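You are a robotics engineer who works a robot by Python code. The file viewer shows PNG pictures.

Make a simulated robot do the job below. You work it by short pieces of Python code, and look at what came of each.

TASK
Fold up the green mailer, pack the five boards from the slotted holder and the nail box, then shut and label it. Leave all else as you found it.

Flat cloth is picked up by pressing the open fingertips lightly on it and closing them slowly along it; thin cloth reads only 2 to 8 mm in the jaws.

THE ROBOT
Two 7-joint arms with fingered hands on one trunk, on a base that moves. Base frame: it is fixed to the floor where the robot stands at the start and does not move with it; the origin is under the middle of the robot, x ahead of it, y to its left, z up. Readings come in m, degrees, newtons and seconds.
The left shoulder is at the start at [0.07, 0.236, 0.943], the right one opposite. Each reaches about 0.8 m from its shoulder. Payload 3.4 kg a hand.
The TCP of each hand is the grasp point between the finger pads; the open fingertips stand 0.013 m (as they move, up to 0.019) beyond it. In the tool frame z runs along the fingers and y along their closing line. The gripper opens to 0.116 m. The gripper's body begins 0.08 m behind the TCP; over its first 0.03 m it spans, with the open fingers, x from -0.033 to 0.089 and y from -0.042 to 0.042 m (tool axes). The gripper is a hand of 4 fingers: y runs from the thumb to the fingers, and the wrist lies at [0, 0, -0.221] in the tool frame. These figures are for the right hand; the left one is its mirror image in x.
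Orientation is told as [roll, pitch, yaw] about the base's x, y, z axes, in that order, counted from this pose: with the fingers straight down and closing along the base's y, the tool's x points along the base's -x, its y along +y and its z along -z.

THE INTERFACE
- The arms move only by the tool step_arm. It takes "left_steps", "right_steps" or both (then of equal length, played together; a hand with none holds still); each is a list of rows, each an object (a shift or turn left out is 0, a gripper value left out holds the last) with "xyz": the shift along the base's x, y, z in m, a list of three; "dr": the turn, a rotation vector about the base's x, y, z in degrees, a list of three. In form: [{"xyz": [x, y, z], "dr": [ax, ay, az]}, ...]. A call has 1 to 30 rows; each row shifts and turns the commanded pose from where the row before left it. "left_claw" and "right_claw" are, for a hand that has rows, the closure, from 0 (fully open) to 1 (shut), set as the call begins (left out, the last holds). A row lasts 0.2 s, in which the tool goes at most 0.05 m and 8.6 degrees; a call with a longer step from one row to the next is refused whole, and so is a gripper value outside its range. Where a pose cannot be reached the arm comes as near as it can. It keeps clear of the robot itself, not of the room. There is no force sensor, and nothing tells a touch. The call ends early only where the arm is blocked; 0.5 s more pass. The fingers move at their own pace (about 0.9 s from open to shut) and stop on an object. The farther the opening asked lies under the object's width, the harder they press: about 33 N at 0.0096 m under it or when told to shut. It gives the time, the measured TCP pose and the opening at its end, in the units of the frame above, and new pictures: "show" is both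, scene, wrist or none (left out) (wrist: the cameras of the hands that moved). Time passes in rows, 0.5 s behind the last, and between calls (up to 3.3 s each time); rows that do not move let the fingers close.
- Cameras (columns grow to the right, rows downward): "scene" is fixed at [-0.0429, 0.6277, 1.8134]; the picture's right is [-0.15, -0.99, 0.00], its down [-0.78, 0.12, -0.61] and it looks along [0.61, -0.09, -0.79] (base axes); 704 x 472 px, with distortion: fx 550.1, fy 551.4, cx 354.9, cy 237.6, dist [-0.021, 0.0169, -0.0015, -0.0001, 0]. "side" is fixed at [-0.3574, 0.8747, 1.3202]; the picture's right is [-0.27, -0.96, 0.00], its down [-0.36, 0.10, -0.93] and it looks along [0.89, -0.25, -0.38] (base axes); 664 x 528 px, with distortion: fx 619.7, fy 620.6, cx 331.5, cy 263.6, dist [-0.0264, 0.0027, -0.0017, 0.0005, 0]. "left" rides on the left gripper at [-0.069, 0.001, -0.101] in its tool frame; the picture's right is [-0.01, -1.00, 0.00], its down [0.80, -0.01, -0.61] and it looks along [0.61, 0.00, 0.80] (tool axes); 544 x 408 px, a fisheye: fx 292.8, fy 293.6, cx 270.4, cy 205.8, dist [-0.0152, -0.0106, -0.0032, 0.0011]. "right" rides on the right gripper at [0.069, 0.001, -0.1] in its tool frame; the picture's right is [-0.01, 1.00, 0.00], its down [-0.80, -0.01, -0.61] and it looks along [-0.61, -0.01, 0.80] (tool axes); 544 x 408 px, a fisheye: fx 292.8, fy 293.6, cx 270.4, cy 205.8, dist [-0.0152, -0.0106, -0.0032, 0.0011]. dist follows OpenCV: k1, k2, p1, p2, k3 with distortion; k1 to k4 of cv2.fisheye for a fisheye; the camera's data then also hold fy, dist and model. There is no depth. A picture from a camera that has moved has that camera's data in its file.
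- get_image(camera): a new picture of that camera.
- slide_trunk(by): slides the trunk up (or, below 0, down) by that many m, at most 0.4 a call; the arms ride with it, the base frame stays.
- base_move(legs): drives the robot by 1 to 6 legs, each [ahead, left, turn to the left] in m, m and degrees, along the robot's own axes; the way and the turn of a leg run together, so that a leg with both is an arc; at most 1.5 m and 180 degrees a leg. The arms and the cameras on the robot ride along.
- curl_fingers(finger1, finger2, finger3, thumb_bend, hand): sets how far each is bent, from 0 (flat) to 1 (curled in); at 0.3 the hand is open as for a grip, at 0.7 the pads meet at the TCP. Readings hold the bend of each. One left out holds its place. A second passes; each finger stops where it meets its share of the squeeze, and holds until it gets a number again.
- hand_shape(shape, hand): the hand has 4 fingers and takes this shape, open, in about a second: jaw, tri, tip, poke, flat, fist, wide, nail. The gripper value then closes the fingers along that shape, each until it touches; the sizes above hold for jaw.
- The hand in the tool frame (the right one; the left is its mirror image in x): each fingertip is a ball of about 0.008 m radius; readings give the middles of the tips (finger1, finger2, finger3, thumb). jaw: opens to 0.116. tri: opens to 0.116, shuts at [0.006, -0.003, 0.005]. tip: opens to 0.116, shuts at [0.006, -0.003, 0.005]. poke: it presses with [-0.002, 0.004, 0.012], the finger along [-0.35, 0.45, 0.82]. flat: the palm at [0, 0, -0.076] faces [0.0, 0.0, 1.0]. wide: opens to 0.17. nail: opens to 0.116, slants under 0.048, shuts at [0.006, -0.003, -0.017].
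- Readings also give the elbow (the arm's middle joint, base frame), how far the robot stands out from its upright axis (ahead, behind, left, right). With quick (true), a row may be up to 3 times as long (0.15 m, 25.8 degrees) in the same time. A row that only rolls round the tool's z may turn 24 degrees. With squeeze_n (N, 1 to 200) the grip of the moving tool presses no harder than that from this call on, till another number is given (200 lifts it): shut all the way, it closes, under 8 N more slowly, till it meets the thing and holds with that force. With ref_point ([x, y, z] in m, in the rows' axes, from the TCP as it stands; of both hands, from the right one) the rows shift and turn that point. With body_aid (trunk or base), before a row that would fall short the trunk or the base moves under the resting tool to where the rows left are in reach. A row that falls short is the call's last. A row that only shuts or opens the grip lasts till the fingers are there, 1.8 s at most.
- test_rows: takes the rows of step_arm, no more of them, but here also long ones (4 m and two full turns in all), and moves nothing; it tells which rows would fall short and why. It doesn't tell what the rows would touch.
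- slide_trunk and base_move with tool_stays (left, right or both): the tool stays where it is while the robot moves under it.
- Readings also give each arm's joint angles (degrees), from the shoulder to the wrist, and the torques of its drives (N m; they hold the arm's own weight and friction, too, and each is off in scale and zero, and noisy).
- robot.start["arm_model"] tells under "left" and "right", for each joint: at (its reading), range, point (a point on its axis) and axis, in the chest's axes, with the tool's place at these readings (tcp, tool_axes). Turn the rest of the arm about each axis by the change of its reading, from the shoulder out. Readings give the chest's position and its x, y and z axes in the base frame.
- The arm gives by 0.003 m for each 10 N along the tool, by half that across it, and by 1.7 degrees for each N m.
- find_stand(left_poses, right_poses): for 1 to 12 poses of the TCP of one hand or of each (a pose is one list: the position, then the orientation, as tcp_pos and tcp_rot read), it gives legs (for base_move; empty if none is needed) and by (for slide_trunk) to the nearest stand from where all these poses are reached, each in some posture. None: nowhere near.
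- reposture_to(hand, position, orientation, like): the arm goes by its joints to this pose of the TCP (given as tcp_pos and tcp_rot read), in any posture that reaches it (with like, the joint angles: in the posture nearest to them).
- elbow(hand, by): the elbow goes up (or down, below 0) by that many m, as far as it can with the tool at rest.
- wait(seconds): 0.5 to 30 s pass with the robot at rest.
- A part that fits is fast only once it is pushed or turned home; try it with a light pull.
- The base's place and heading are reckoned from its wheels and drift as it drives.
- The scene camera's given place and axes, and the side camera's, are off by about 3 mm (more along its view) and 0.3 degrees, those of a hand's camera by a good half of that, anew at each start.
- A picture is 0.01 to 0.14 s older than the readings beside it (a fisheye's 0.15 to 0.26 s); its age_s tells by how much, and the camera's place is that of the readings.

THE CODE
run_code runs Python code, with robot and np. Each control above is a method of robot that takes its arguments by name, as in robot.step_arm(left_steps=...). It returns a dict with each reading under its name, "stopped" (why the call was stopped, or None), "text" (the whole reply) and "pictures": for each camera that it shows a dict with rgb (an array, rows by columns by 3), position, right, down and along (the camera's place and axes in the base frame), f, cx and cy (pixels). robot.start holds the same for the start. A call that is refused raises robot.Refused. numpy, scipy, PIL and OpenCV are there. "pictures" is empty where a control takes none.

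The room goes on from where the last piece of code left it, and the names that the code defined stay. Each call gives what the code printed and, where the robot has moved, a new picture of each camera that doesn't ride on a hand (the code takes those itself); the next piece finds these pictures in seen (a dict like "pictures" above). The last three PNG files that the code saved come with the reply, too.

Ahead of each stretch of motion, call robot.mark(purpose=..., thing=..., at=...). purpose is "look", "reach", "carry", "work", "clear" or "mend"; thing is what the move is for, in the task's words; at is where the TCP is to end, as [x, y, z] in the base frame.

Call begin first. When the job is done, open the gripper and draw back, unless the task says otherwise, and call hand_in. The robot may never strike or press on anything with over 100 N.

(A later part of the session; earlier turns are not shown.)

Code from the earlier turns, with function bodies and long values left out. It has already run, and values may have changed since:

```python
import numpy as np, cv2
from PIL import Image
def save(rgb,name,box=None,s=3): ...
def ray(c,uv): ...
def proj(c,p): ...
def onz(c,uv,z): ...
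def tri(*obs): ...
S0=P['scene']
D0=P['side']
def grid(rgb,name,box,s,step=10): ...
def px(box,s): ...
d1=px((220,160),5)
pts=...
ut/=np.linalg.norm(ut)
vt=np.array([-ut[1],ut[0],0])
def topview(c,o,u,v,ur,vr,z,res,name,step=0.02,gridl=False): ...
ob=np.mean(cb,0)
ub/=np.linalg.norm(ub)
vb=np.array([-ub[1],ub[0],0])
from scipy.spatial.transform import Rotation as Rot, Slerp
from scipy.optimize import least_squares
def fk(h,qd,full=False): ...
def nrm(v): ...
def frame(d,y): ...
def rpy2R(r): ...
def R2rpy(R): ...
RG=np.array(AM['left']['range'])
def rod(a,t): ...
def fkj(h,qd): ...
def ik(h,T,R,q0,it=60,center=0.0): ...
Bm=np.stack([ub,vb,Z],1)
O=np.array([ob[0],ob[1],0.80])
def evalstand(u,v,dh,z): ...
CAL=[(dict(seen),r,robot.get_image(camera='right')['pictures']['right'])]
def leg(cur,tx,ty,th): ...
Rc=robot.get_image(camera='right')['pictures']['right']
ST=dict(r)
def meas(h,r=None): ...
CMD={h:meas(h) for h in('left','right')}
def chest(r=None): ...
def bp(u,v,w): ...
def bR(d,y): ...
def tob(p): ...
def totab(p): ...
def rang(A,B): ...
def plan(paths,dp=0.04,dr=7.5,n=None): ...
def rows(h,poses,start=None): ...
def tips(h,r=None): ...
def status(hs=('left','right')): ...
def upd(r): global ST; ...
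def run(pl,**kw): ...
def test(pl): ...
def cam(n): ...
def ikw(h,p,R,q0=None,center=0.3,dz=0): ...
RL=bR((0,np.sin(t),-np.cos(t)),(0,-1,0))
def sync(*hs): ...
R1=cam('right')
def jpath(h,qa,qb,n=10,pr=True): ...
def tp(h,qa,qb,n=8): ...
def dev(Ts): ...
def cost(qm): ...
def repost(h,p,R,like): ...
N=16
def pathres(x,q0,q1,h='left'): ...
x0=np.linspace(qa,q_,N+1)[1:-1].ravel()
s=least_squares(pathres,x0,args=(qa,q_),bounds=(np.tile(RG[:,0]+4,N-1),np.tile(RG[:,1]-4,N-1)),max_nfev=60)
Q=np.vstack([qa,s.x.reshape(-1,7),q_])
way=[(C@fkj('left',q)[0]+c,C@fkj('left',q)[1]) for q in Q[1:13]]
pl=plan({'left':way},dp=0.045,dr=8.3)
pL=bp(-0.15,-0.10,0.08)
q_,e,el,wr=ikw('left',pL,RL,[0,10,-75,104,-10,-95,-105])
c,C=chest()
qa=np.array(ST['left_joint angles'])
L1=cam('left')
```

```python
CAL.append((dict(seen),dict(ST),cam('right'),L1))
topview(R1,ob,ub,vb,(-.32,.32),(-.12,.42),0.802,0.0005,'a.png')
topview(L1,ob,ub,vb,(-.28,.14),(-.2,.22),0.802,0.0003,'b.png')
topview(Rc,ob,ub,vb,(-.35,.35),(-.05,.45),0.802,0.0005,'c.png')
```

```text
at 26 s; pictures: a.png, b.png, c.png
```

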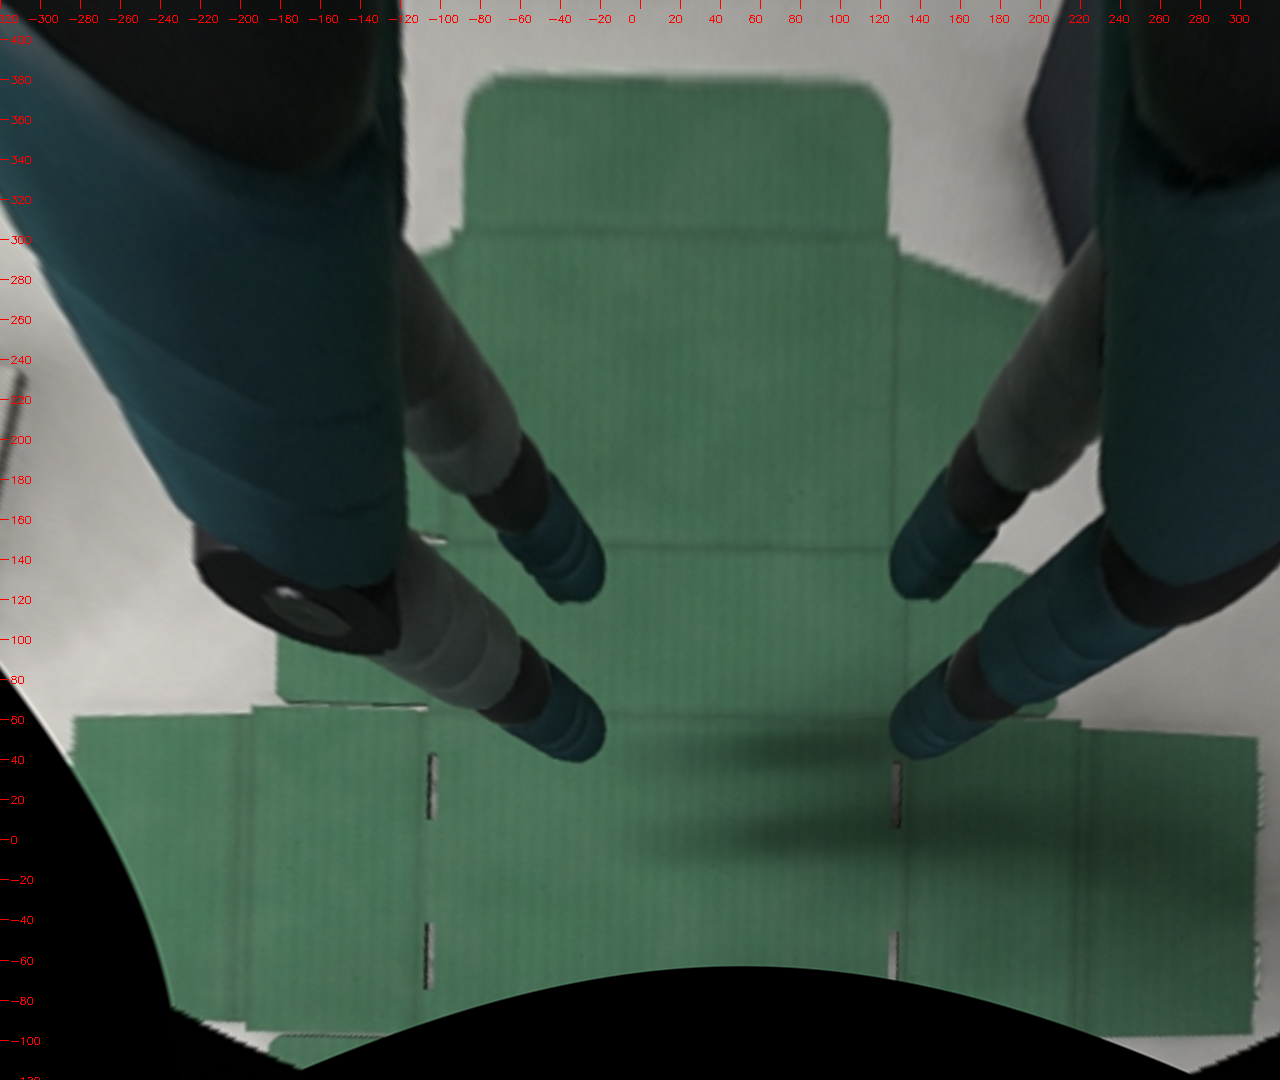

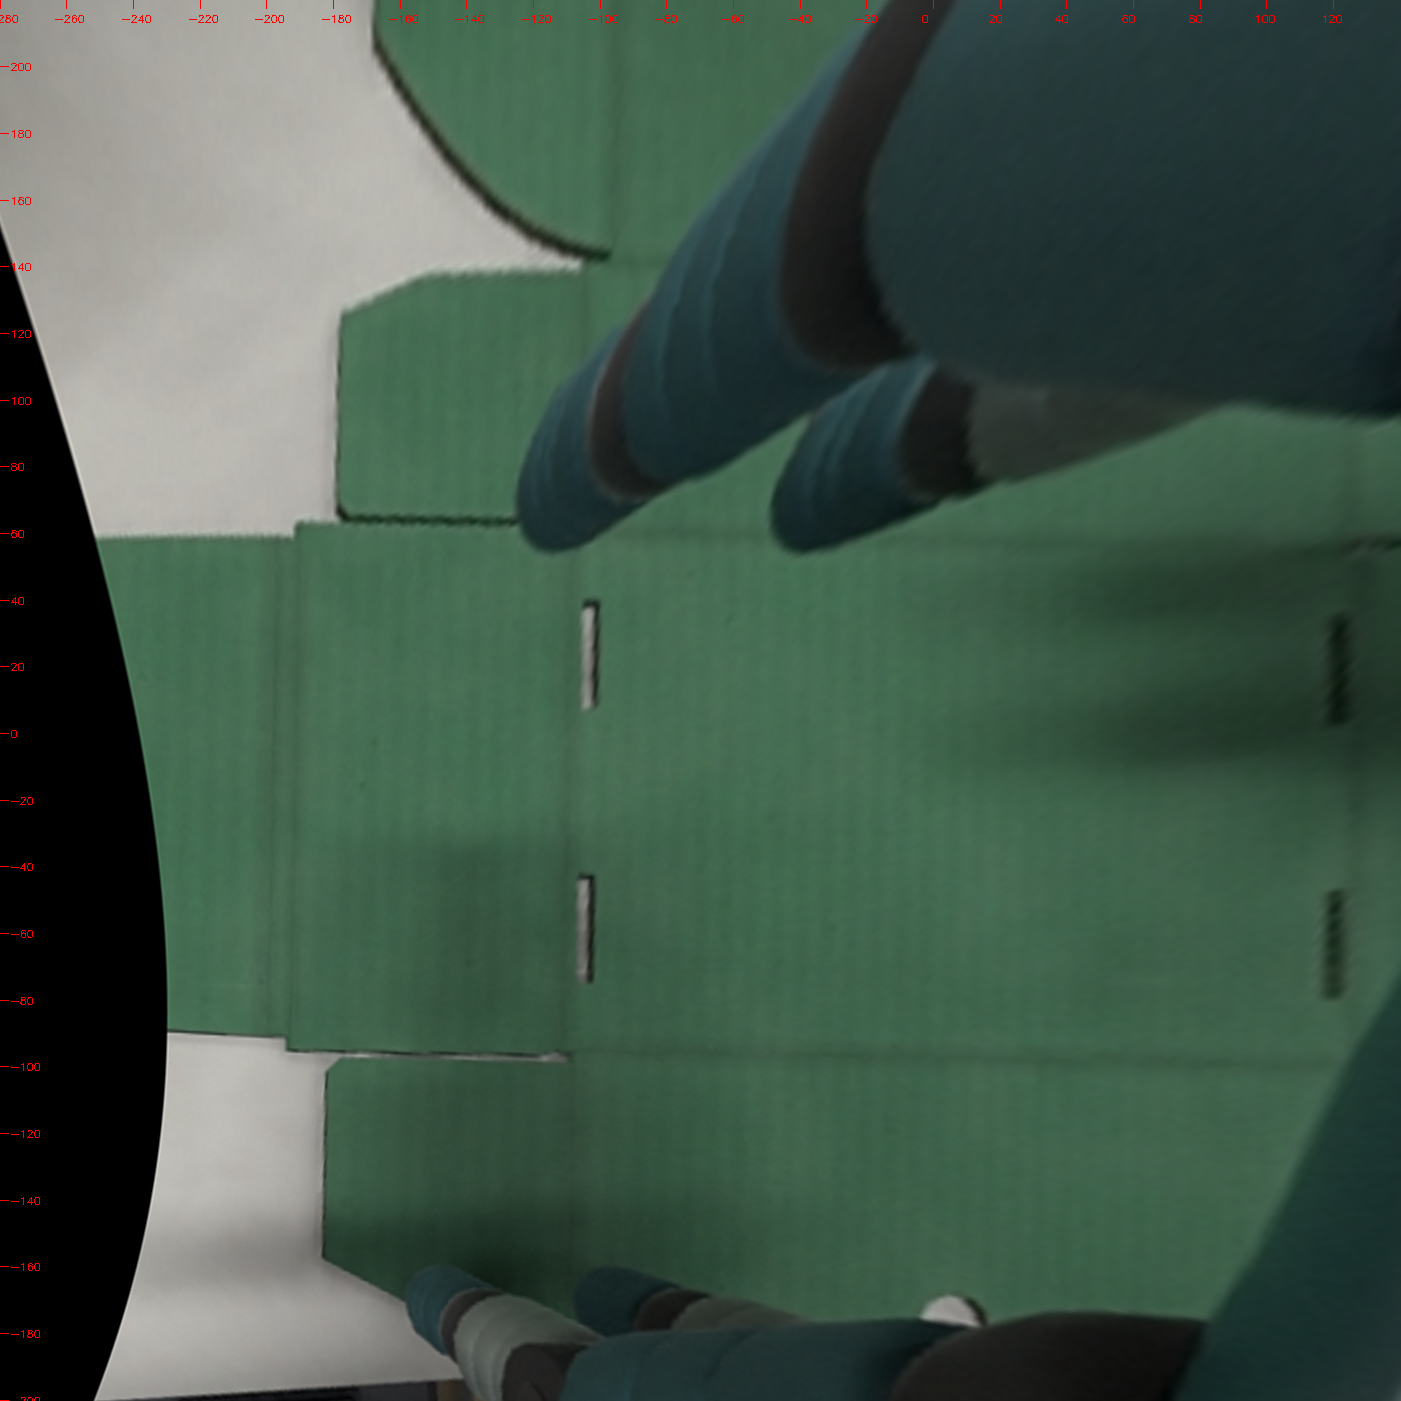

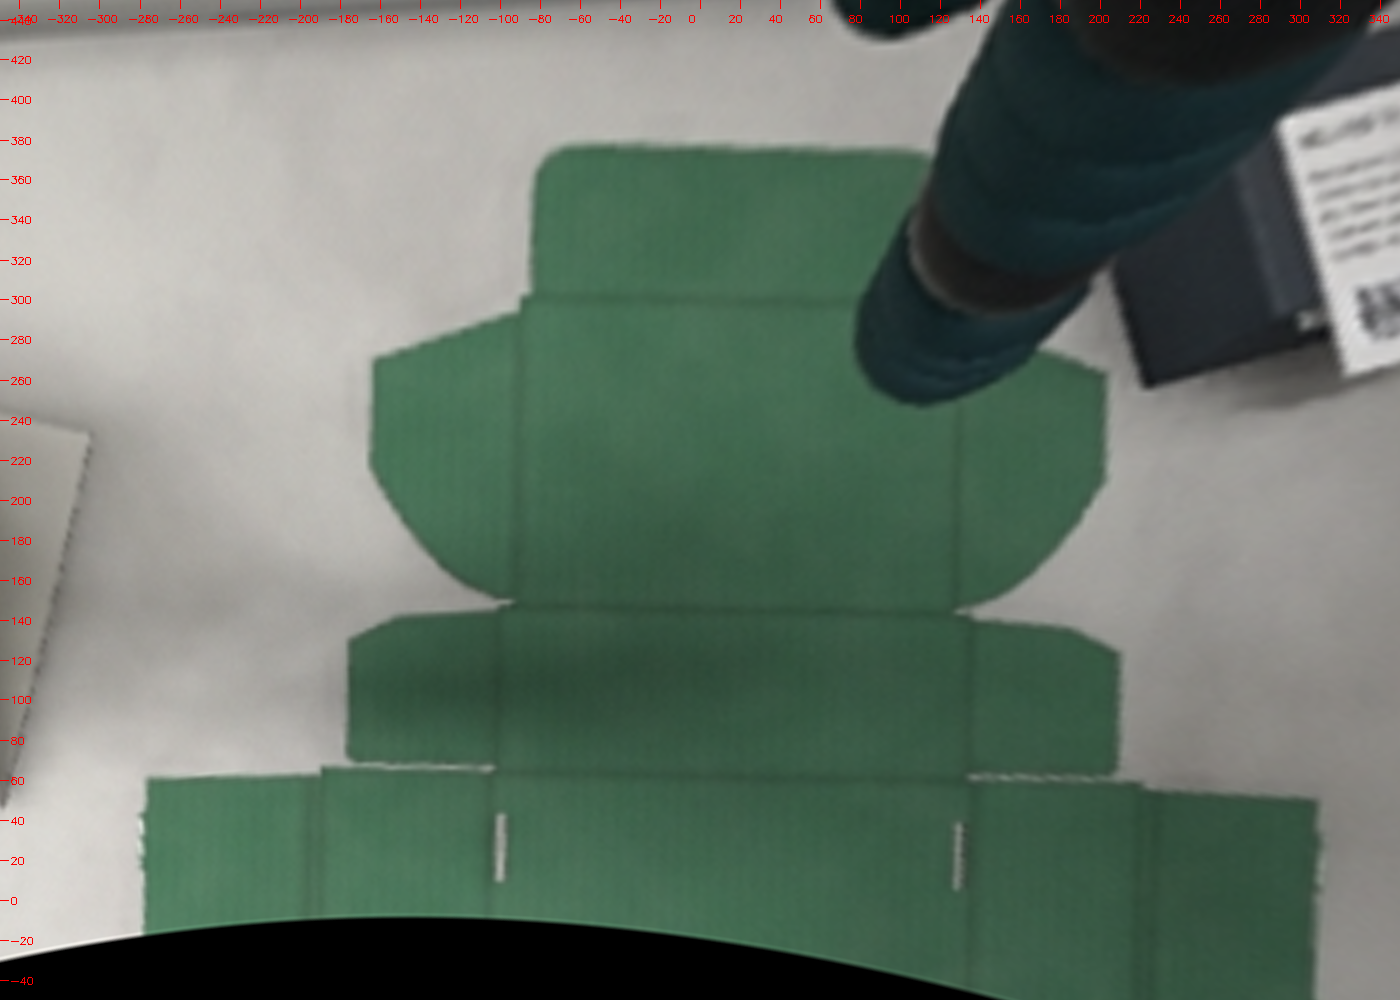

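```python
def rect(c,u0,v1,res): return lambda x,y: proj(c,np.array([ob[0],ob[1],0.802])+ub*(u0+x*res)+vb*(v1-y*res))
fR=rect(R1,-.32,.42,.0005);fL=rect(L1,-.28,.22,.0003);fC=rect(Rc,-.35,.45,.0005);fS=rect(S0,-.35,.45,.0005)
OB=[]
def add(cn,f,l):
    for k,su,sv,x,y in l: OB.append((cn,k,su,sv,np.array(f(x,y))))
add('R1',fR,[('s2',-1,1,433,754),('s1',-1,1,432,819),('s1',-1,-1,430,923),('s2',-1,-1,428,989),('s2',1,1,897,762),('s1',1,1,896,829),('s1',1,-1,894,932),('st',-1,1,252,706),('st',-1,-1,246,1030),('st',1,1,1081,721),('in',-1,1,75,717),('in',1,1,1258,738),('in',1,-1,1252,1033),('lid',-1,1,452,229),('lid',1,1,899,237)])
add('L1',fL,[('s2',-1,1,591,600),('s1',-1,1,590,710),('s1',-1,-1,586,874),('s2',-1,-1,584,982),('s2',1,1,1340,614),('s1',1,1,1338,723),('s1',1,-1,1335,890),('s2',1,-1,1333,998),('st',-1,1,296,522),('st',-1,-1,287,1050),('ear',-1,1,343,314),('ear',-1,-1,324,1257)])
add('Rc',fC,[('s2',-1,1,502,813),('s1',-1,1,500,881),('s2',1,1,959,822),('s1',1,1,958,890),('st',-1,1,321,766),('st',1,1,1143,783),('in',-1,1,146,778),('in',1,1,1317,801),('ear',-1,1,349,638),('ear',1,1,1121,653),('lid',-1,1,521,296),('dust',-1,1,373,360),('dust',1,1,1107,375)])
add('S',fS,[('s2',-1,1,472,783),('s1',-1,1,471,849),('s1',-1,-1,470,949),('s2',-1,-1,469,1018),('s2',1,1,928,784),('s1',1,1,927,849),('s1',1,-1,928,949),('s2',1,-1,927,1017),('st',-1,1,290,739),('st',-1,-1,289,1061),('st',1,1,1108,739),('st',1,-1,1106,1060),('in',-1,1,114,756),('in',-1,-1,114,1048),('in',1,1,1285,752),('in',1,-1,1283,1046),('ear',-1,1,313,613),('ear',-1,-1,313,1188),('ear',1,1,1085,610),('ear',1,-1,1085,1186),('lid',-1,1,478,265),('lid',1,1,921,264),('dust',-1,1,331,333),('dust',1,1,1067,329)])
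add('D',d1,[('in',-1,1,317,691),('in',-1,-1,655,764),('in',1,1,851,286),('in',1,-1,1109,322),('s2',-1,1,550,543),('s1',-1,1,617,553),('s1',-1,-1,725,575),('s2',-1,-1,795,587),('s2',1,1,758,386),('s1',1,1,806,393),('s1',1,-1,914,411),('s2',1,-1,970,420),('ear',-1,-1,922,696),('ear',-1,1,291,571)])
F0={'s1':(.114,.025),'s2':(.114,.058),'st':(.205,.080),'in':(.292,.073),'ear':(.193,.143),'lid':(.11,.318),'dust':(.184,.284)};FK=list(F0)
free={k:[('S',pts[k][0]),('D',pts[k][1])] for k in('label1','label2','label3','label4','disp_bl','disp_br','disp_tl','disp_tr','b1_r','b2_l','b2_r','b3_l','b3_r','b4_top','b5_top','hold_corner','nail_far','tablecorner')}
q=lambda x,y:(x/2.3-.5,y/2.3-.5)
free['label3'].append(('Rc',q(115,330)));free['label2'].append(('Rc',q(71,352)));free['label1'].append(('Rc',q(122,447)));free['disp_br'].append(('Rc',q(181,321)))
free['sheet_top']=[('S',(200.5,150.5)),('D',(207,163.5)),('Rc',q(831,441))]
free['sheet_corner']=[('S',pts['sheet_corner'][0]),('D',pts['sheet_corner'][1]),('Rc',q(815,91))]
FR=list(free);CAMS={'R1':R1,'L1':L1,'Rc':Rc,'S':S0,'D':D0}
def adj(c,dt,dr,local=False):
    M=np.stack([c['right'],c['down'],c['along']],1);Uq,_,Vq=np.linalg.svd(M);M=Uq@Vq
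    if local: dt=M@dt;dr=M@dr
    M=Rot.from_rotvec(dr).as_matrix()@M
    return {**c,'position':np.array(c['position'])+dt,'right':M[:,0],'down':M[:,1],'along':M[:,2]}
def odo(c,x):
    Rz=Rot.from_rotvec([0,0,x[2]]).as_matrix();p=np.array(c['position']);return adj(c,Rz@(p-ob)+ob+[x[0],x[1],0]-p,np.array([0,0,x[2]]))
def unpack(x):
    return x[:4],x[4:18].reshape(7,2),x[18:21],x[21:45].reshape(4,6),x[45:].reshape(-1,3)
def cams(od,cc):
    return {'R1':adj(R1,cc[0,:3],cc[0,3:],True),'Rc':adj(Rc,cc[0,:3],cc[0,3:],True),'L1':adj(L1,cc[1,:3],cc[1,3:],True),'S':odo(adj(S0,cc[2,:3],cc[2,3:]),od),'D':odo(adj(D0,cc[3,:3],cc[3,3:]),od)}
def res(x,pr=False):
    b,F,od,cc,X=unpack(x);cs=cams(od,cc);u=np.array([np.cos(b[3]),np.sin(b[3]),0]);v=np.array([-u[1],u[0],0]);r=[]
    for cn,k,su,sv,uv in OB:
        f=F[FK.index(k)];r.append((proj(cs[cn],b[:3]+su*f[0]*u+sv*f[1]*v)-uv)/0.5)
    for i,k in enumerate(FR):
        for cn,uv in free[k]: r.append((proj(cs[cn],X[i])-uv)/0.7)
    if pr: print('rms px',np.sqrt(np.mean(np.square(r)))*.5)
    r.append((cc[:2]/([.002]*3+[.004]*3)).ravel());r.append((cc[2:]/([.003]*3+[.005]*3)).ravel())
    return np.concatenate(r)
x0=np.r_[ob,np.arctan2(ub[1],ub[0]),np.ravel([F0[k] for k in FK]),0,0,0,np.zeros(24),np.ravel([tri(*[(CAMS[a],b) for a,b in free[k]])[0] for k in FR])]
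s=least_squares(res,x0,loss='soft_l1',x_scale=0.001);res(s.x,True);b,F,od,cc,X=unpack(s.x)
print(b,np.degrees(b[3]),dict(zip(FK,F.round(4).tolist())),od,cc,sep='\n')
for k,p in zip(FR,X):print(k,totab(p))
```

```text
rms px 0.22492268421320966
[ 0.9055  0.4151  0.8033 -0.7421]
-42.51743962633162
{'s1': [0.1138, 0.0253], 's2': [0.1139, 0.0579], 'st': [0.2036, 0.0799], 'in': [0.2905, 0.0725], 'ear': [0.1912, 0.1428], 'lid': [0.1095, 0.3149], 'dust': [0.1821, 0.2817]}
[ 0.006  -0.0168 -0.0208]
[[ 0.0003 -0.0019  0.0021  0.0014 -0.0009  0.0023]
 [ 0.0012  0.0016 -0.0023 -0.0021 -0.0015  0.0012]
 [ 0.0007 -0.0017 -0.0007 -0.0027  0.0042 -0.0025]
 [-0.0007  0.0017  0.0002  0.0002 -0.0007  0.0039]]
label1 [0.7875 1.2188 0.8778]
label2 [0.8083 1.1064 0.8774]
label3 [0.7358 1.094  0.8751]
label4 [0.7187 1.2078 0.874 ]
disp_bl [0.6944 1.2302 0.8017]
disp_br [0.712  1.1242 0.8026]
disp_tl [0.6941 1.2295 0.8727]
disp_tr [0.7173 1.1254 0.873 ]
b1_r [-0.1084  0.7742  0.9046]
b2_l [-0.1512  0.9049  0.9281]
b2_r [-0.1534  0.7757  0.9271]
b3_l [-0.1971  0.8953  0.8888]
b3_r [-0.1985  0.7861  0.8889]
b4_top [-0.2422  0.8419  0.9156]
b5_top [-0.2849  0.8458  0.9112]
hold_corner [-0.3027  0.9132  0.8237]
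nail_far [0.0783 0.9087 0.8124]
tablecorner [1.0143 0.6927 0.799 ]
sheet_top [0.1766 1.1082 1.0646]
sheet_corner [0.1279 0.9653 0.8026]
at 26 s; pictures: none, as the robot has not moved
```

```python
CC=cc.copy();OD=od.copy();XW=dict(zip(FR,X))
def fix(c,n):
    if n=='right':return adj(c,CC[0,:3],CC[0,3:],True)
    if n=='left':return adj(c,CC[1,:3],CC[1,3:],True)
    i=2 if n=='scene' else 3
    return odo(adj(c,CC[i,:3],CC[i,3:]),OD)
def cam(n): return fix(robot.get_image(camera=n)['pictures'][n],n)
def setbox(x,y,yaw,z=0.8005):
    global O,Bm
    O=np.array([x,y,z]);a=np.radians(yaw);Bm=np.array([[np.cos(a),-np.sin(a),0],[np.sin(a),np.cos(a),0],[0,0,1]])
setbox(b[0],b[1],np.degrees(b[3]))
RH=bR((0,0,-1),(-1,0,0))
robot.mark(purpose="reach",thing="green mailer floor (hold it down)",at=list(map(float,bp(0.055,0.035,0.014))))
r=run(plan({'right':[(bp(0.054,0.035,0.045),RH),(bp(0.054,0.035,0.020),RH)]},dp=0.03));status(['right'])
print(ST['right_joint torques'])
robot.mark(purpose="reach",thing="green mailer front wall",at=list(map(float,bp(-0.06,-0.15,0.0))))
r=upd(robot.hand_shape(shape='nail',hand='left'));print(r['left_fingertips'],r['left_bend'],r['left_opening'])
t=np.radians(15);RL=bR((0,np.sin(t),-np.cos(t)),(0,-1,0))
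pl=plan({'left':[(bp(-0.06,-0.15,0.035),RL)]});test(pl)
r=run(pl,left_claw=0.68);status(['left']);print(r['left_fingertips'])
L1=cam('left');save(L1['rgb'],'b.png',None,2.3)
```

```text
right tcp [0.0552 0.0342 0.0218] err mm [ 1.2 -0.8  1.8] deg 0.5 open 0.0653 bend [0.48, 0.48, 0.48, 0.48] q [  64   54 -113  106   57  -54  -19] elbow [0.75 0.78 1.24]
   tips [[(14.9), (15.1), (17.1)], [(14.4), (53.2), (16.6)], [(95.0), (52.9), (17.1)], [(95.3), (14.1), (16.2)]]
[10.59, 2.66, 5.61, 2.3, 0.03, 0.11, 0.01]
[[-0.0189, 0.0667, 0.0054], [0.0189, 0.0664, 0.0052], [0.0184, -0.066, 0.0044], [-0.0193, -0.0662, 0.0047]] [0.3, 0.3, 0.3, 0.3] 0.1161
every row is in reach
left fingertips at the last pose, as now bent (base frame): [[0.704, 0.312, 0.814], [0.732, 0.286, 0.814], [0.818, 0.38, 0.848], [0.79, 0.406, 0.848]]
left tcp [-0.0601 -0.148   0.0348] err mm [-0.1  2.  -0.2] deg 0.5 open 0.041 bend [0.6, 0.6, 0.6, 0.48] q [   1    0  -82   96  -14  -92 -103] elbow [0.1  0.64 1.05]
   tips [[(-78.8), (-178.2), (42.4)], [(-41.0), (-178.3), (41.9)], [(-41.0), (-125.7), (56.3)], [(-79.0), (-127.0), (57.3)]]
[[-0.0188, 0.0271, -0.0152], [0.019, 0.0274, -0.015], [0.0191, -0.0271, -0.015], [-0.019, -0.0262, -0.016]]
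at 29 s; pictures: scene, side, b.png
```

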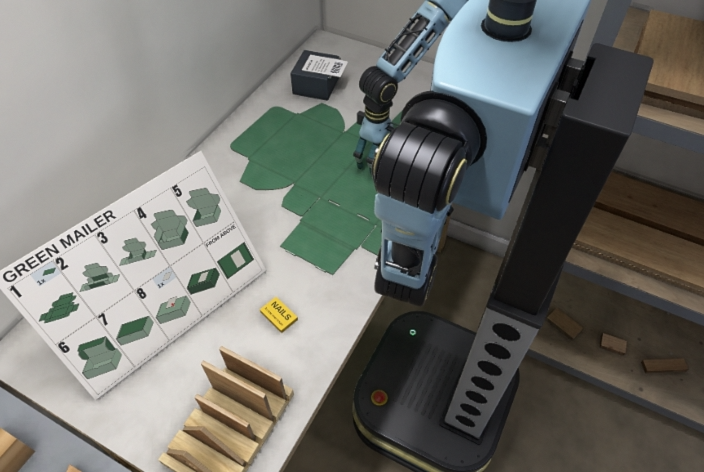

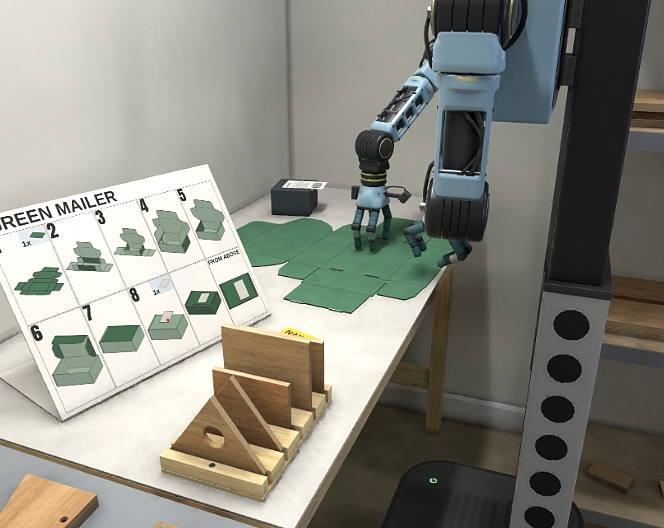

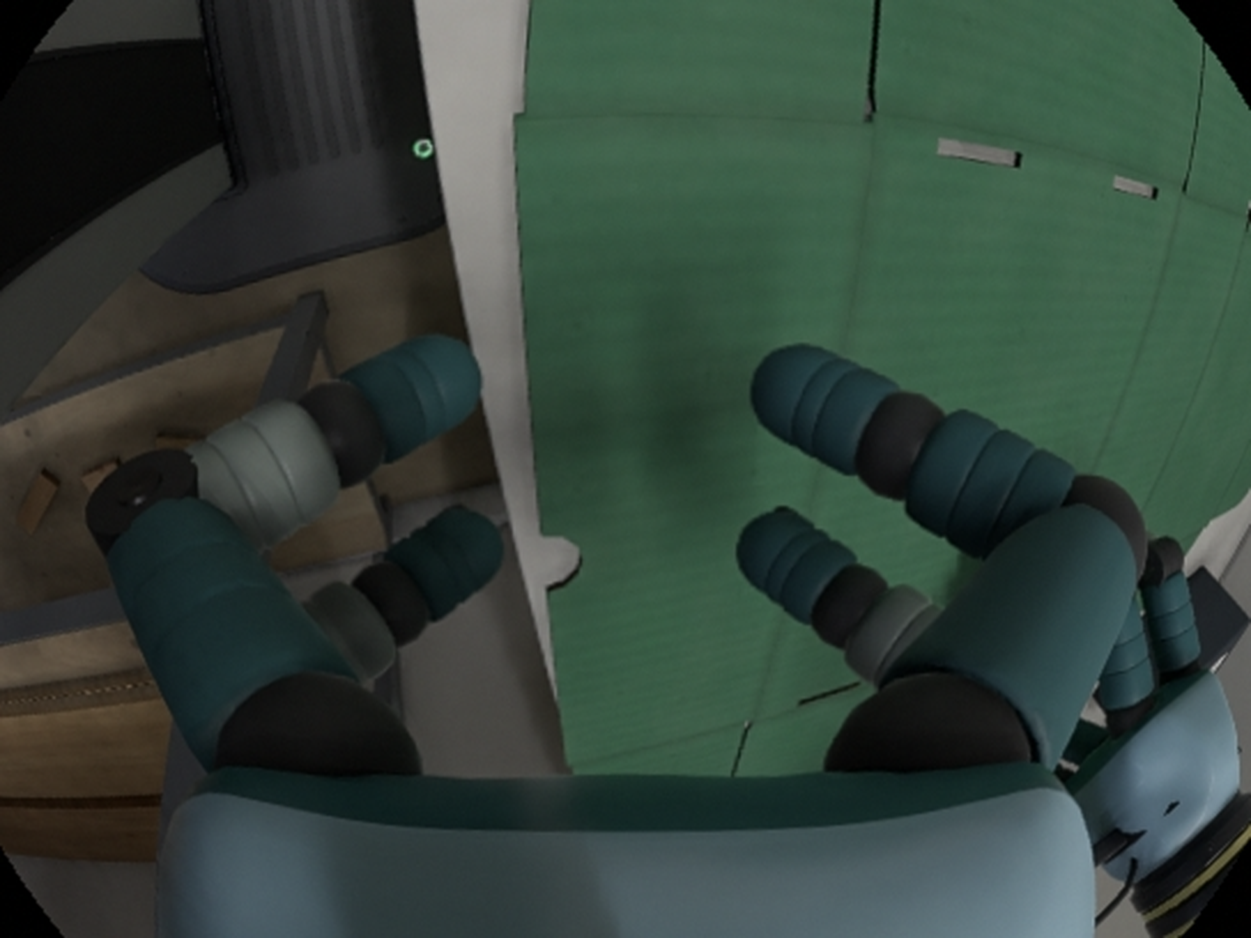

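```python
def planeview(c,o,a,b_,ar,br,res,name,step=0.01):
    As=np.arange(ar[0],ar[1],res); Bs=np.arange(br[1],br[0],-res)
    U,V=np.meshgrid(As,Bs); p=np.array(o)+U[...,None]*a+V[...,None]*b_
    uv=proj(c,p.reshape(-1,3)).reshape(U.shape+(2,)).astype(np.float32)
    im=cv2.remap(np.asarray(c['rgb']).astype(np.uint8),uv[...,0],uv[...,1],cv2.INTER_CUBIC)
    for x in np.arange(np.ceil(ar[0]/step)*step,ar[1],step):
        X=int((x-ar[0])/res); cv2.line(im,(X,0),(X,8),(255,0,0),1); cv2.putText(im,'%d'%round(x*1000),(X-12,22),0,.35,(255,0,0),1)
    for x in np.arange(np.ceil(br[0]/step)*step,br[1],step):
        Y=int((br[1]-x)/res); cv2.line(im,(0,Y),(8,Y),(255,0,0),1); cv2.putText(im,'%d'%round(x*1000),(10,Y+4),0,.35,(255,0,0),1)
    if name: Image.fromarray(im).save(name)
    return im
p,R=meas('left')
im=planeview(L1,p-0.019*R[:,0],R[:,1],-R[:,2],(-.09,.09),(-.02,.09),0.00015,None)
Image.fromarray((255*(im/255.)**0.6).astype(np.uint8)).save('a.png')
D=fix(seen['side'],'side');save(D['rgb'],'b.png',(330,170,490,290),8)
print(proj(D,tips('right')),proj(D,tips('left')))
Rr=cam('right');p,R=meas('right')
im=planeview(Rr,p+0.019*R[:,0],R[:,1],-R[:,2],(-.09,.09),(-.03,.09),0.00015,None)
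Image.fromarray((255*(im/255.)**0.6).astype(np.uint8)).save('c.png')
```

```text
[[370.5498 246.203 ]
 [355.4812 243.9463]
 [368.947  233.6247]
 [383.7    236.2885]] [[439.8588 263.4179]
 [445.1355 257.6131]
 [421.6558 247.3891]
 [416.4579 252.8155]]
at 29 s; pictures: a.png, b.png, c.png
```

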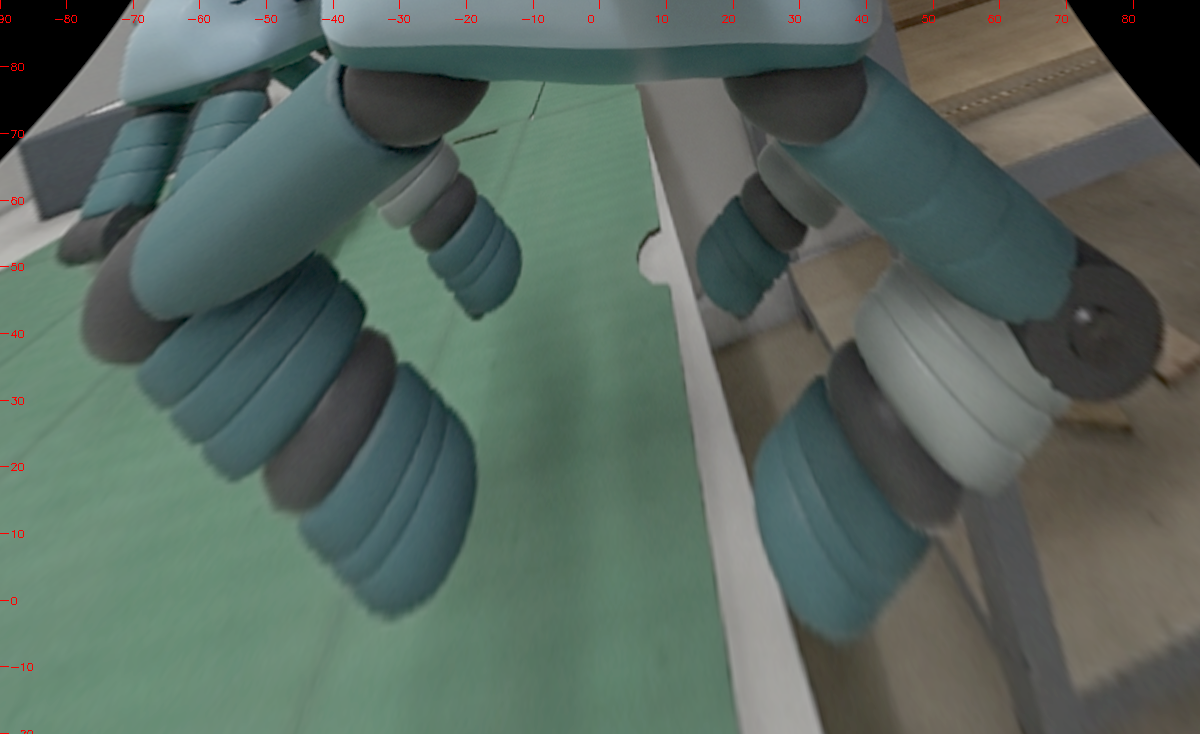

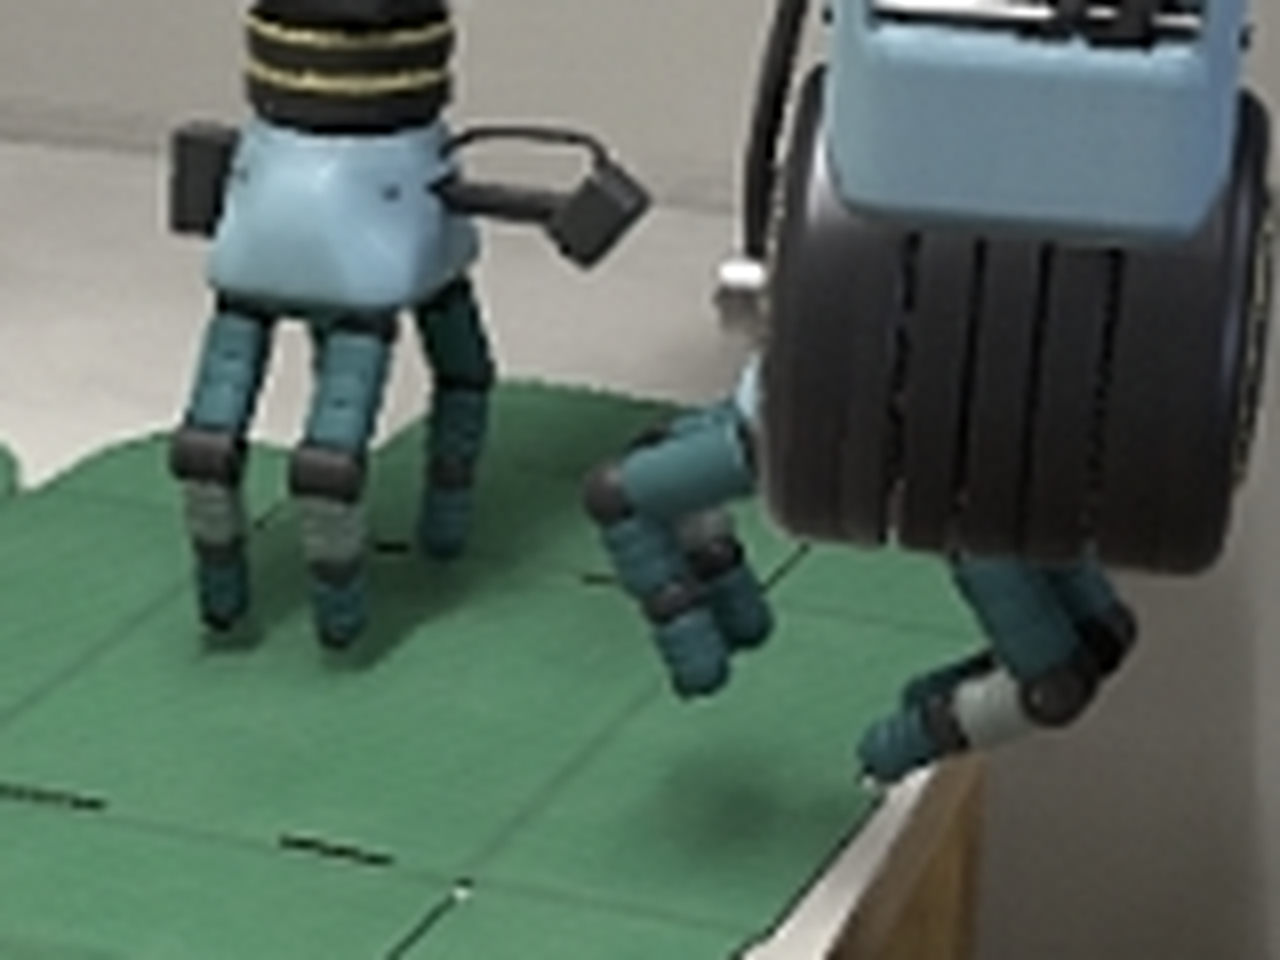

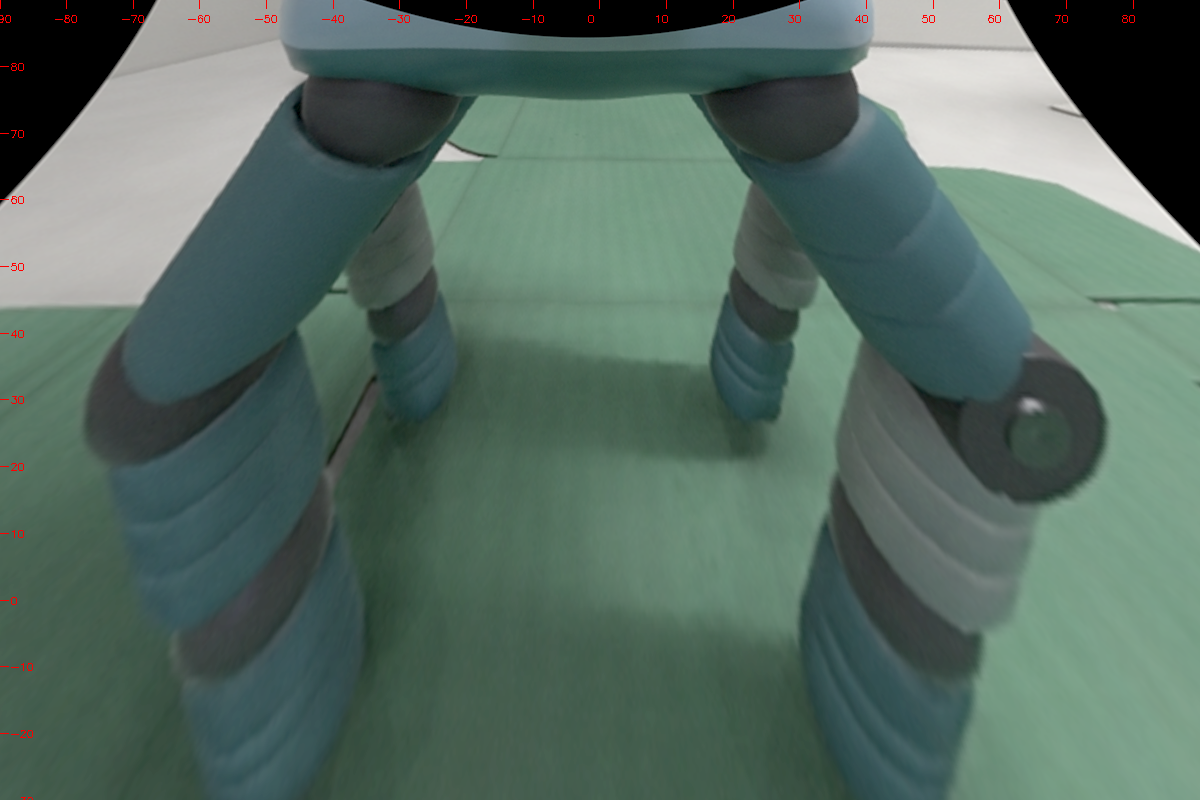

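```python
def shift(h,du=0,dv=0,dw=0): return (CMD[h][0]+Bm@np.array([du,dv,dw]),CMD[h][1])
def wrench(h,t0,r=None):
    r=r or ST;c,C=chest(r);T,RT,ps,J=fkj(h,r[h+'_joint angles']);d=np.array(r[h+'_joint torques'])-t0
    f=np.linalg.lstsq(J[:3].T,d,rcond=None)[0];return (Bm.T@C@f).round(1)
tR=np.array(ST['right_joint torques']);tL=np.array(ST['left_joint torques'])
robot.mark(purpose="reach",thing="green mailer front wall",at=list(map(float,bp(-0.06,-0.142,0.002))))
a=shift('left',0,0.007,-0.02);b_=shift('left',0,0.007,-0.0325)
r=run(plan({'right':[shift('right',0,0,-0.009)],'left':[a,b_]},n=4));status()
print(wrench('right',tR),wrench('left',tL))
L1=cam('left');save(L1['rgb'],'b.png',(100,80,340,280),5)
save(cam('side')['rgb'],'a.png',(330,190,490,310),8)
```

```text
left tcp [-0.0603 -0.142   0.0016] err mm [-0.3  1.  -0.9] deg 0.3 open 0.0365 bend [0.61, 0.61, 0.61, 0.48] q [   2    0  -82   89  -13  -86 -102] elbow [0.1  0.64 1.05]
   tips [[(-79.7), (-171.8), (10.9)], [(-40.3), (-171.8), (10.5)], [(-41.7), (-121.6), (25.2)], [(-79.3), (-121.5), (25.1)]]
right tcp [0.0561 0.0324 0.0153] err mm [ 2.1 -2.6  4.3] deg 0.3 open 0.0646 bend [0.48, 0.48, 0.48, 0.48] q [  63   53 -113  105   57  -54  -18] elbow [0.75 0.78 1.23]
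   tips [[(15.8), (13.4), (10.4)], [(15.4), (51.5), (10.0)], [(96.0), (51.1), (10.8)], [(96.2), (12.3), (9.8)]]
[ 1.5 -3.1 -5.4] [-0.3 -0.2  0.5]
at 31 s; pictures: scene, side, b.png, a.png
```

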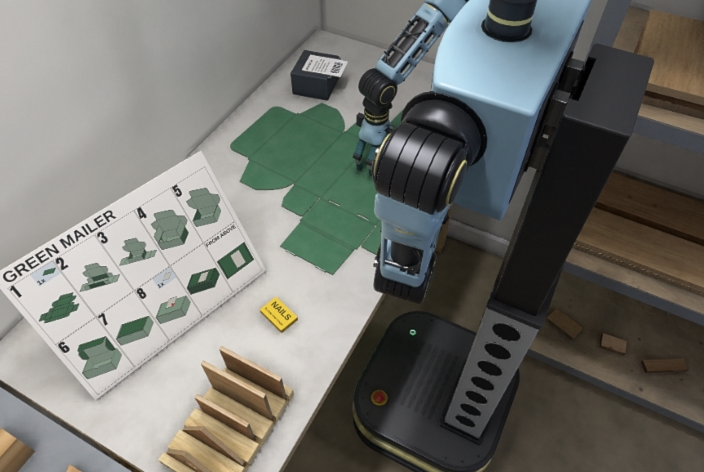

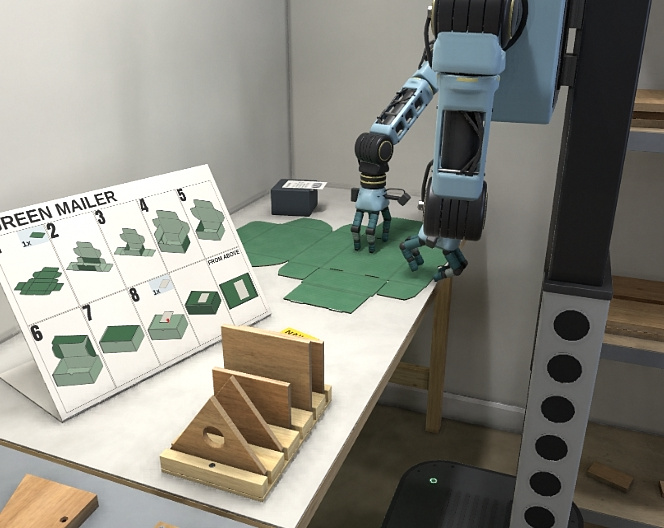

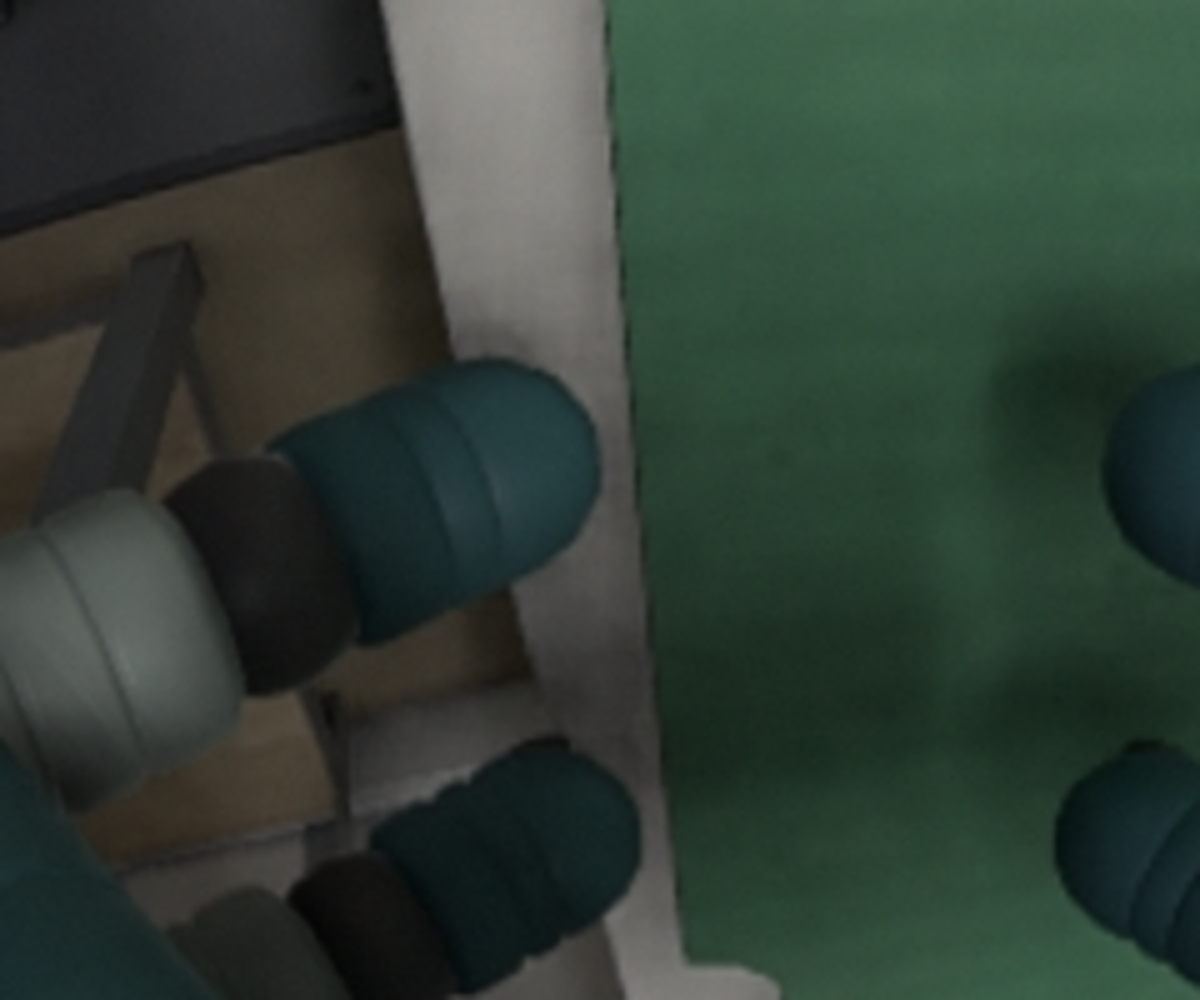

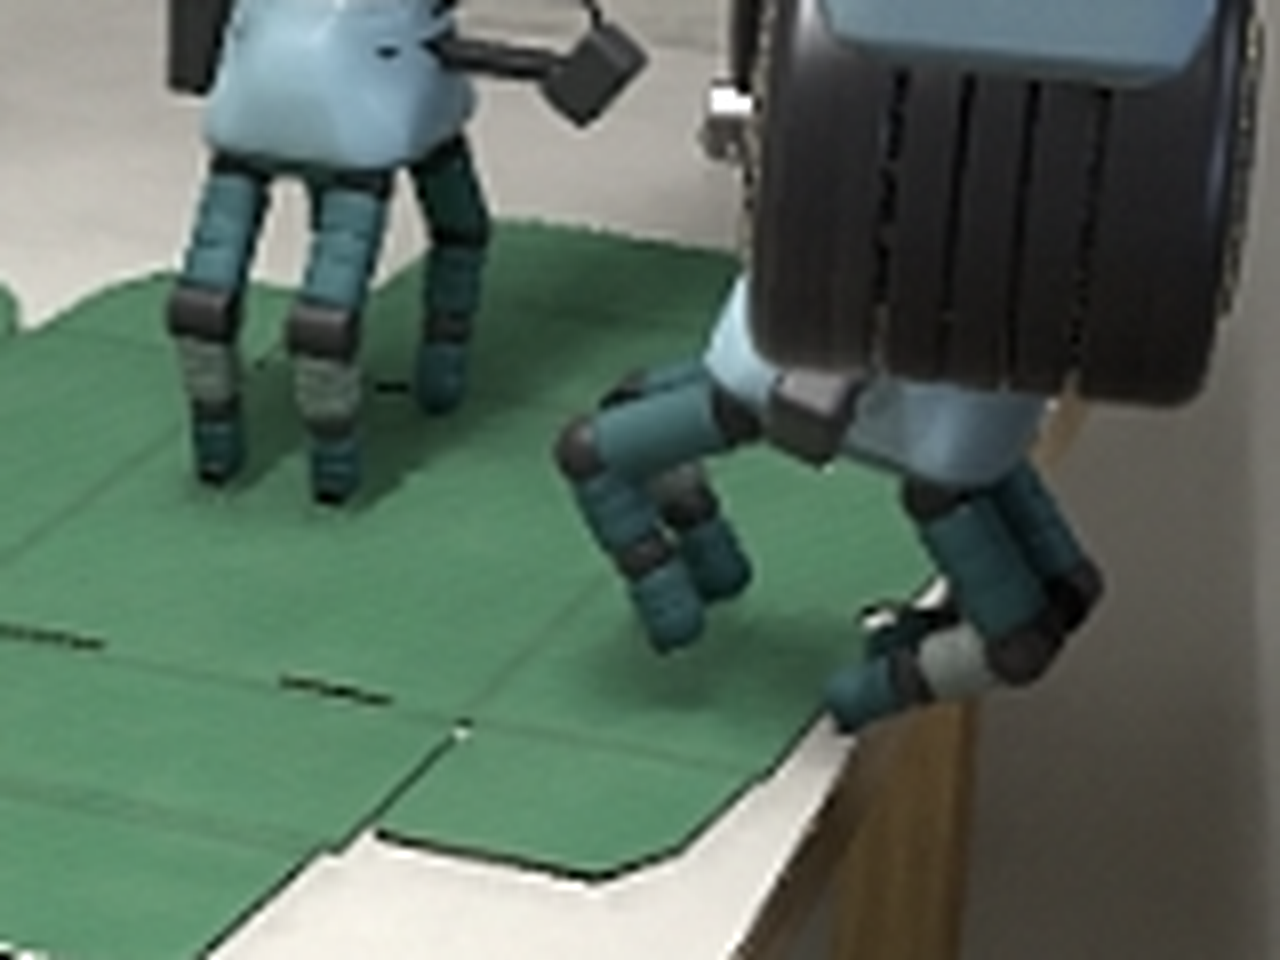

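```python
robot.mark(purpose="work",thing="green mailer front wall",at=list(map(float,bp(-0.06,-0.131,-0.002))))
r=run({'left':[shift('left',0,0.001,-0.004),shift('left',0,0.002,-0.0045)]});status(['left']);print(wrench('left',tL))
r=run(plan({'left':[shift('left',0,0.009,0)]},n=3));status();print(wrench('left',tL),wrench('right',tR))
L1=cam('left');save(L1['rgb'],'b.png',(100,80,340,280),5)
save(cam('side')['rgb'],'a.png',(330,190,490,310),8)
```

```text
left tcp [-0.0609 -0.1406 -0.0029] err mm [-0.9  0.4 -0.9] deg 0.3 open 0.036 bend [0.61, 0.61, 0.61, 0.48] q [   2   -1  -82   88  -13  -85 -102] elbow [0.1  0.64 1.05]
   tips [[(-80.1), (-168.7), (6.8)], [(-42.3), (-168.9), (6.5)], [(-42.3), (-120.0), (20.6)], [(-79.9), (-120.0), (20.5)]]
[ 0.2  1.7 -2.6]
left tcp [-0.0601 -0.1339 -0.0015] err mm [-0.1 -1.9  0.5] deg 0.2 open 0.0373 bend [0.6, 0.6, 0.61, 0.48] q [   2   -1  -81   87  -12  -85 -103] elbow [0.1  0.65 1.05]
   tips [[(-78.9), (-163.3), (6.9)], [(-40.2), (-163.0), (7.6)], [(-41.4), (-113.4), (21.9)], [(-79.0), (-113.2), (21.8)]]
right tcp [0.0563 0.0323 0.0151] err mm [ 2.3 -2.7  4.1] deg 0.3 open 0.0639 bend [0.48, 0.48, 0.48, 0.48] q [  63   53 -113  105   57  -54  -18] elbow [0.75 0.77 1.23]
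   tips [[(16.0), (13.2), (10.2)], [(15.5), (51.3), (9.8)], [(96.1), (51.0), (10.6)], [(97.0), (13.1), (10.6)]]
[ 2.9  8.4 -6.3] [ 0.5 -4.8 -5.8]
at 33 s; pictures: scene, side, b.png, a.png
```

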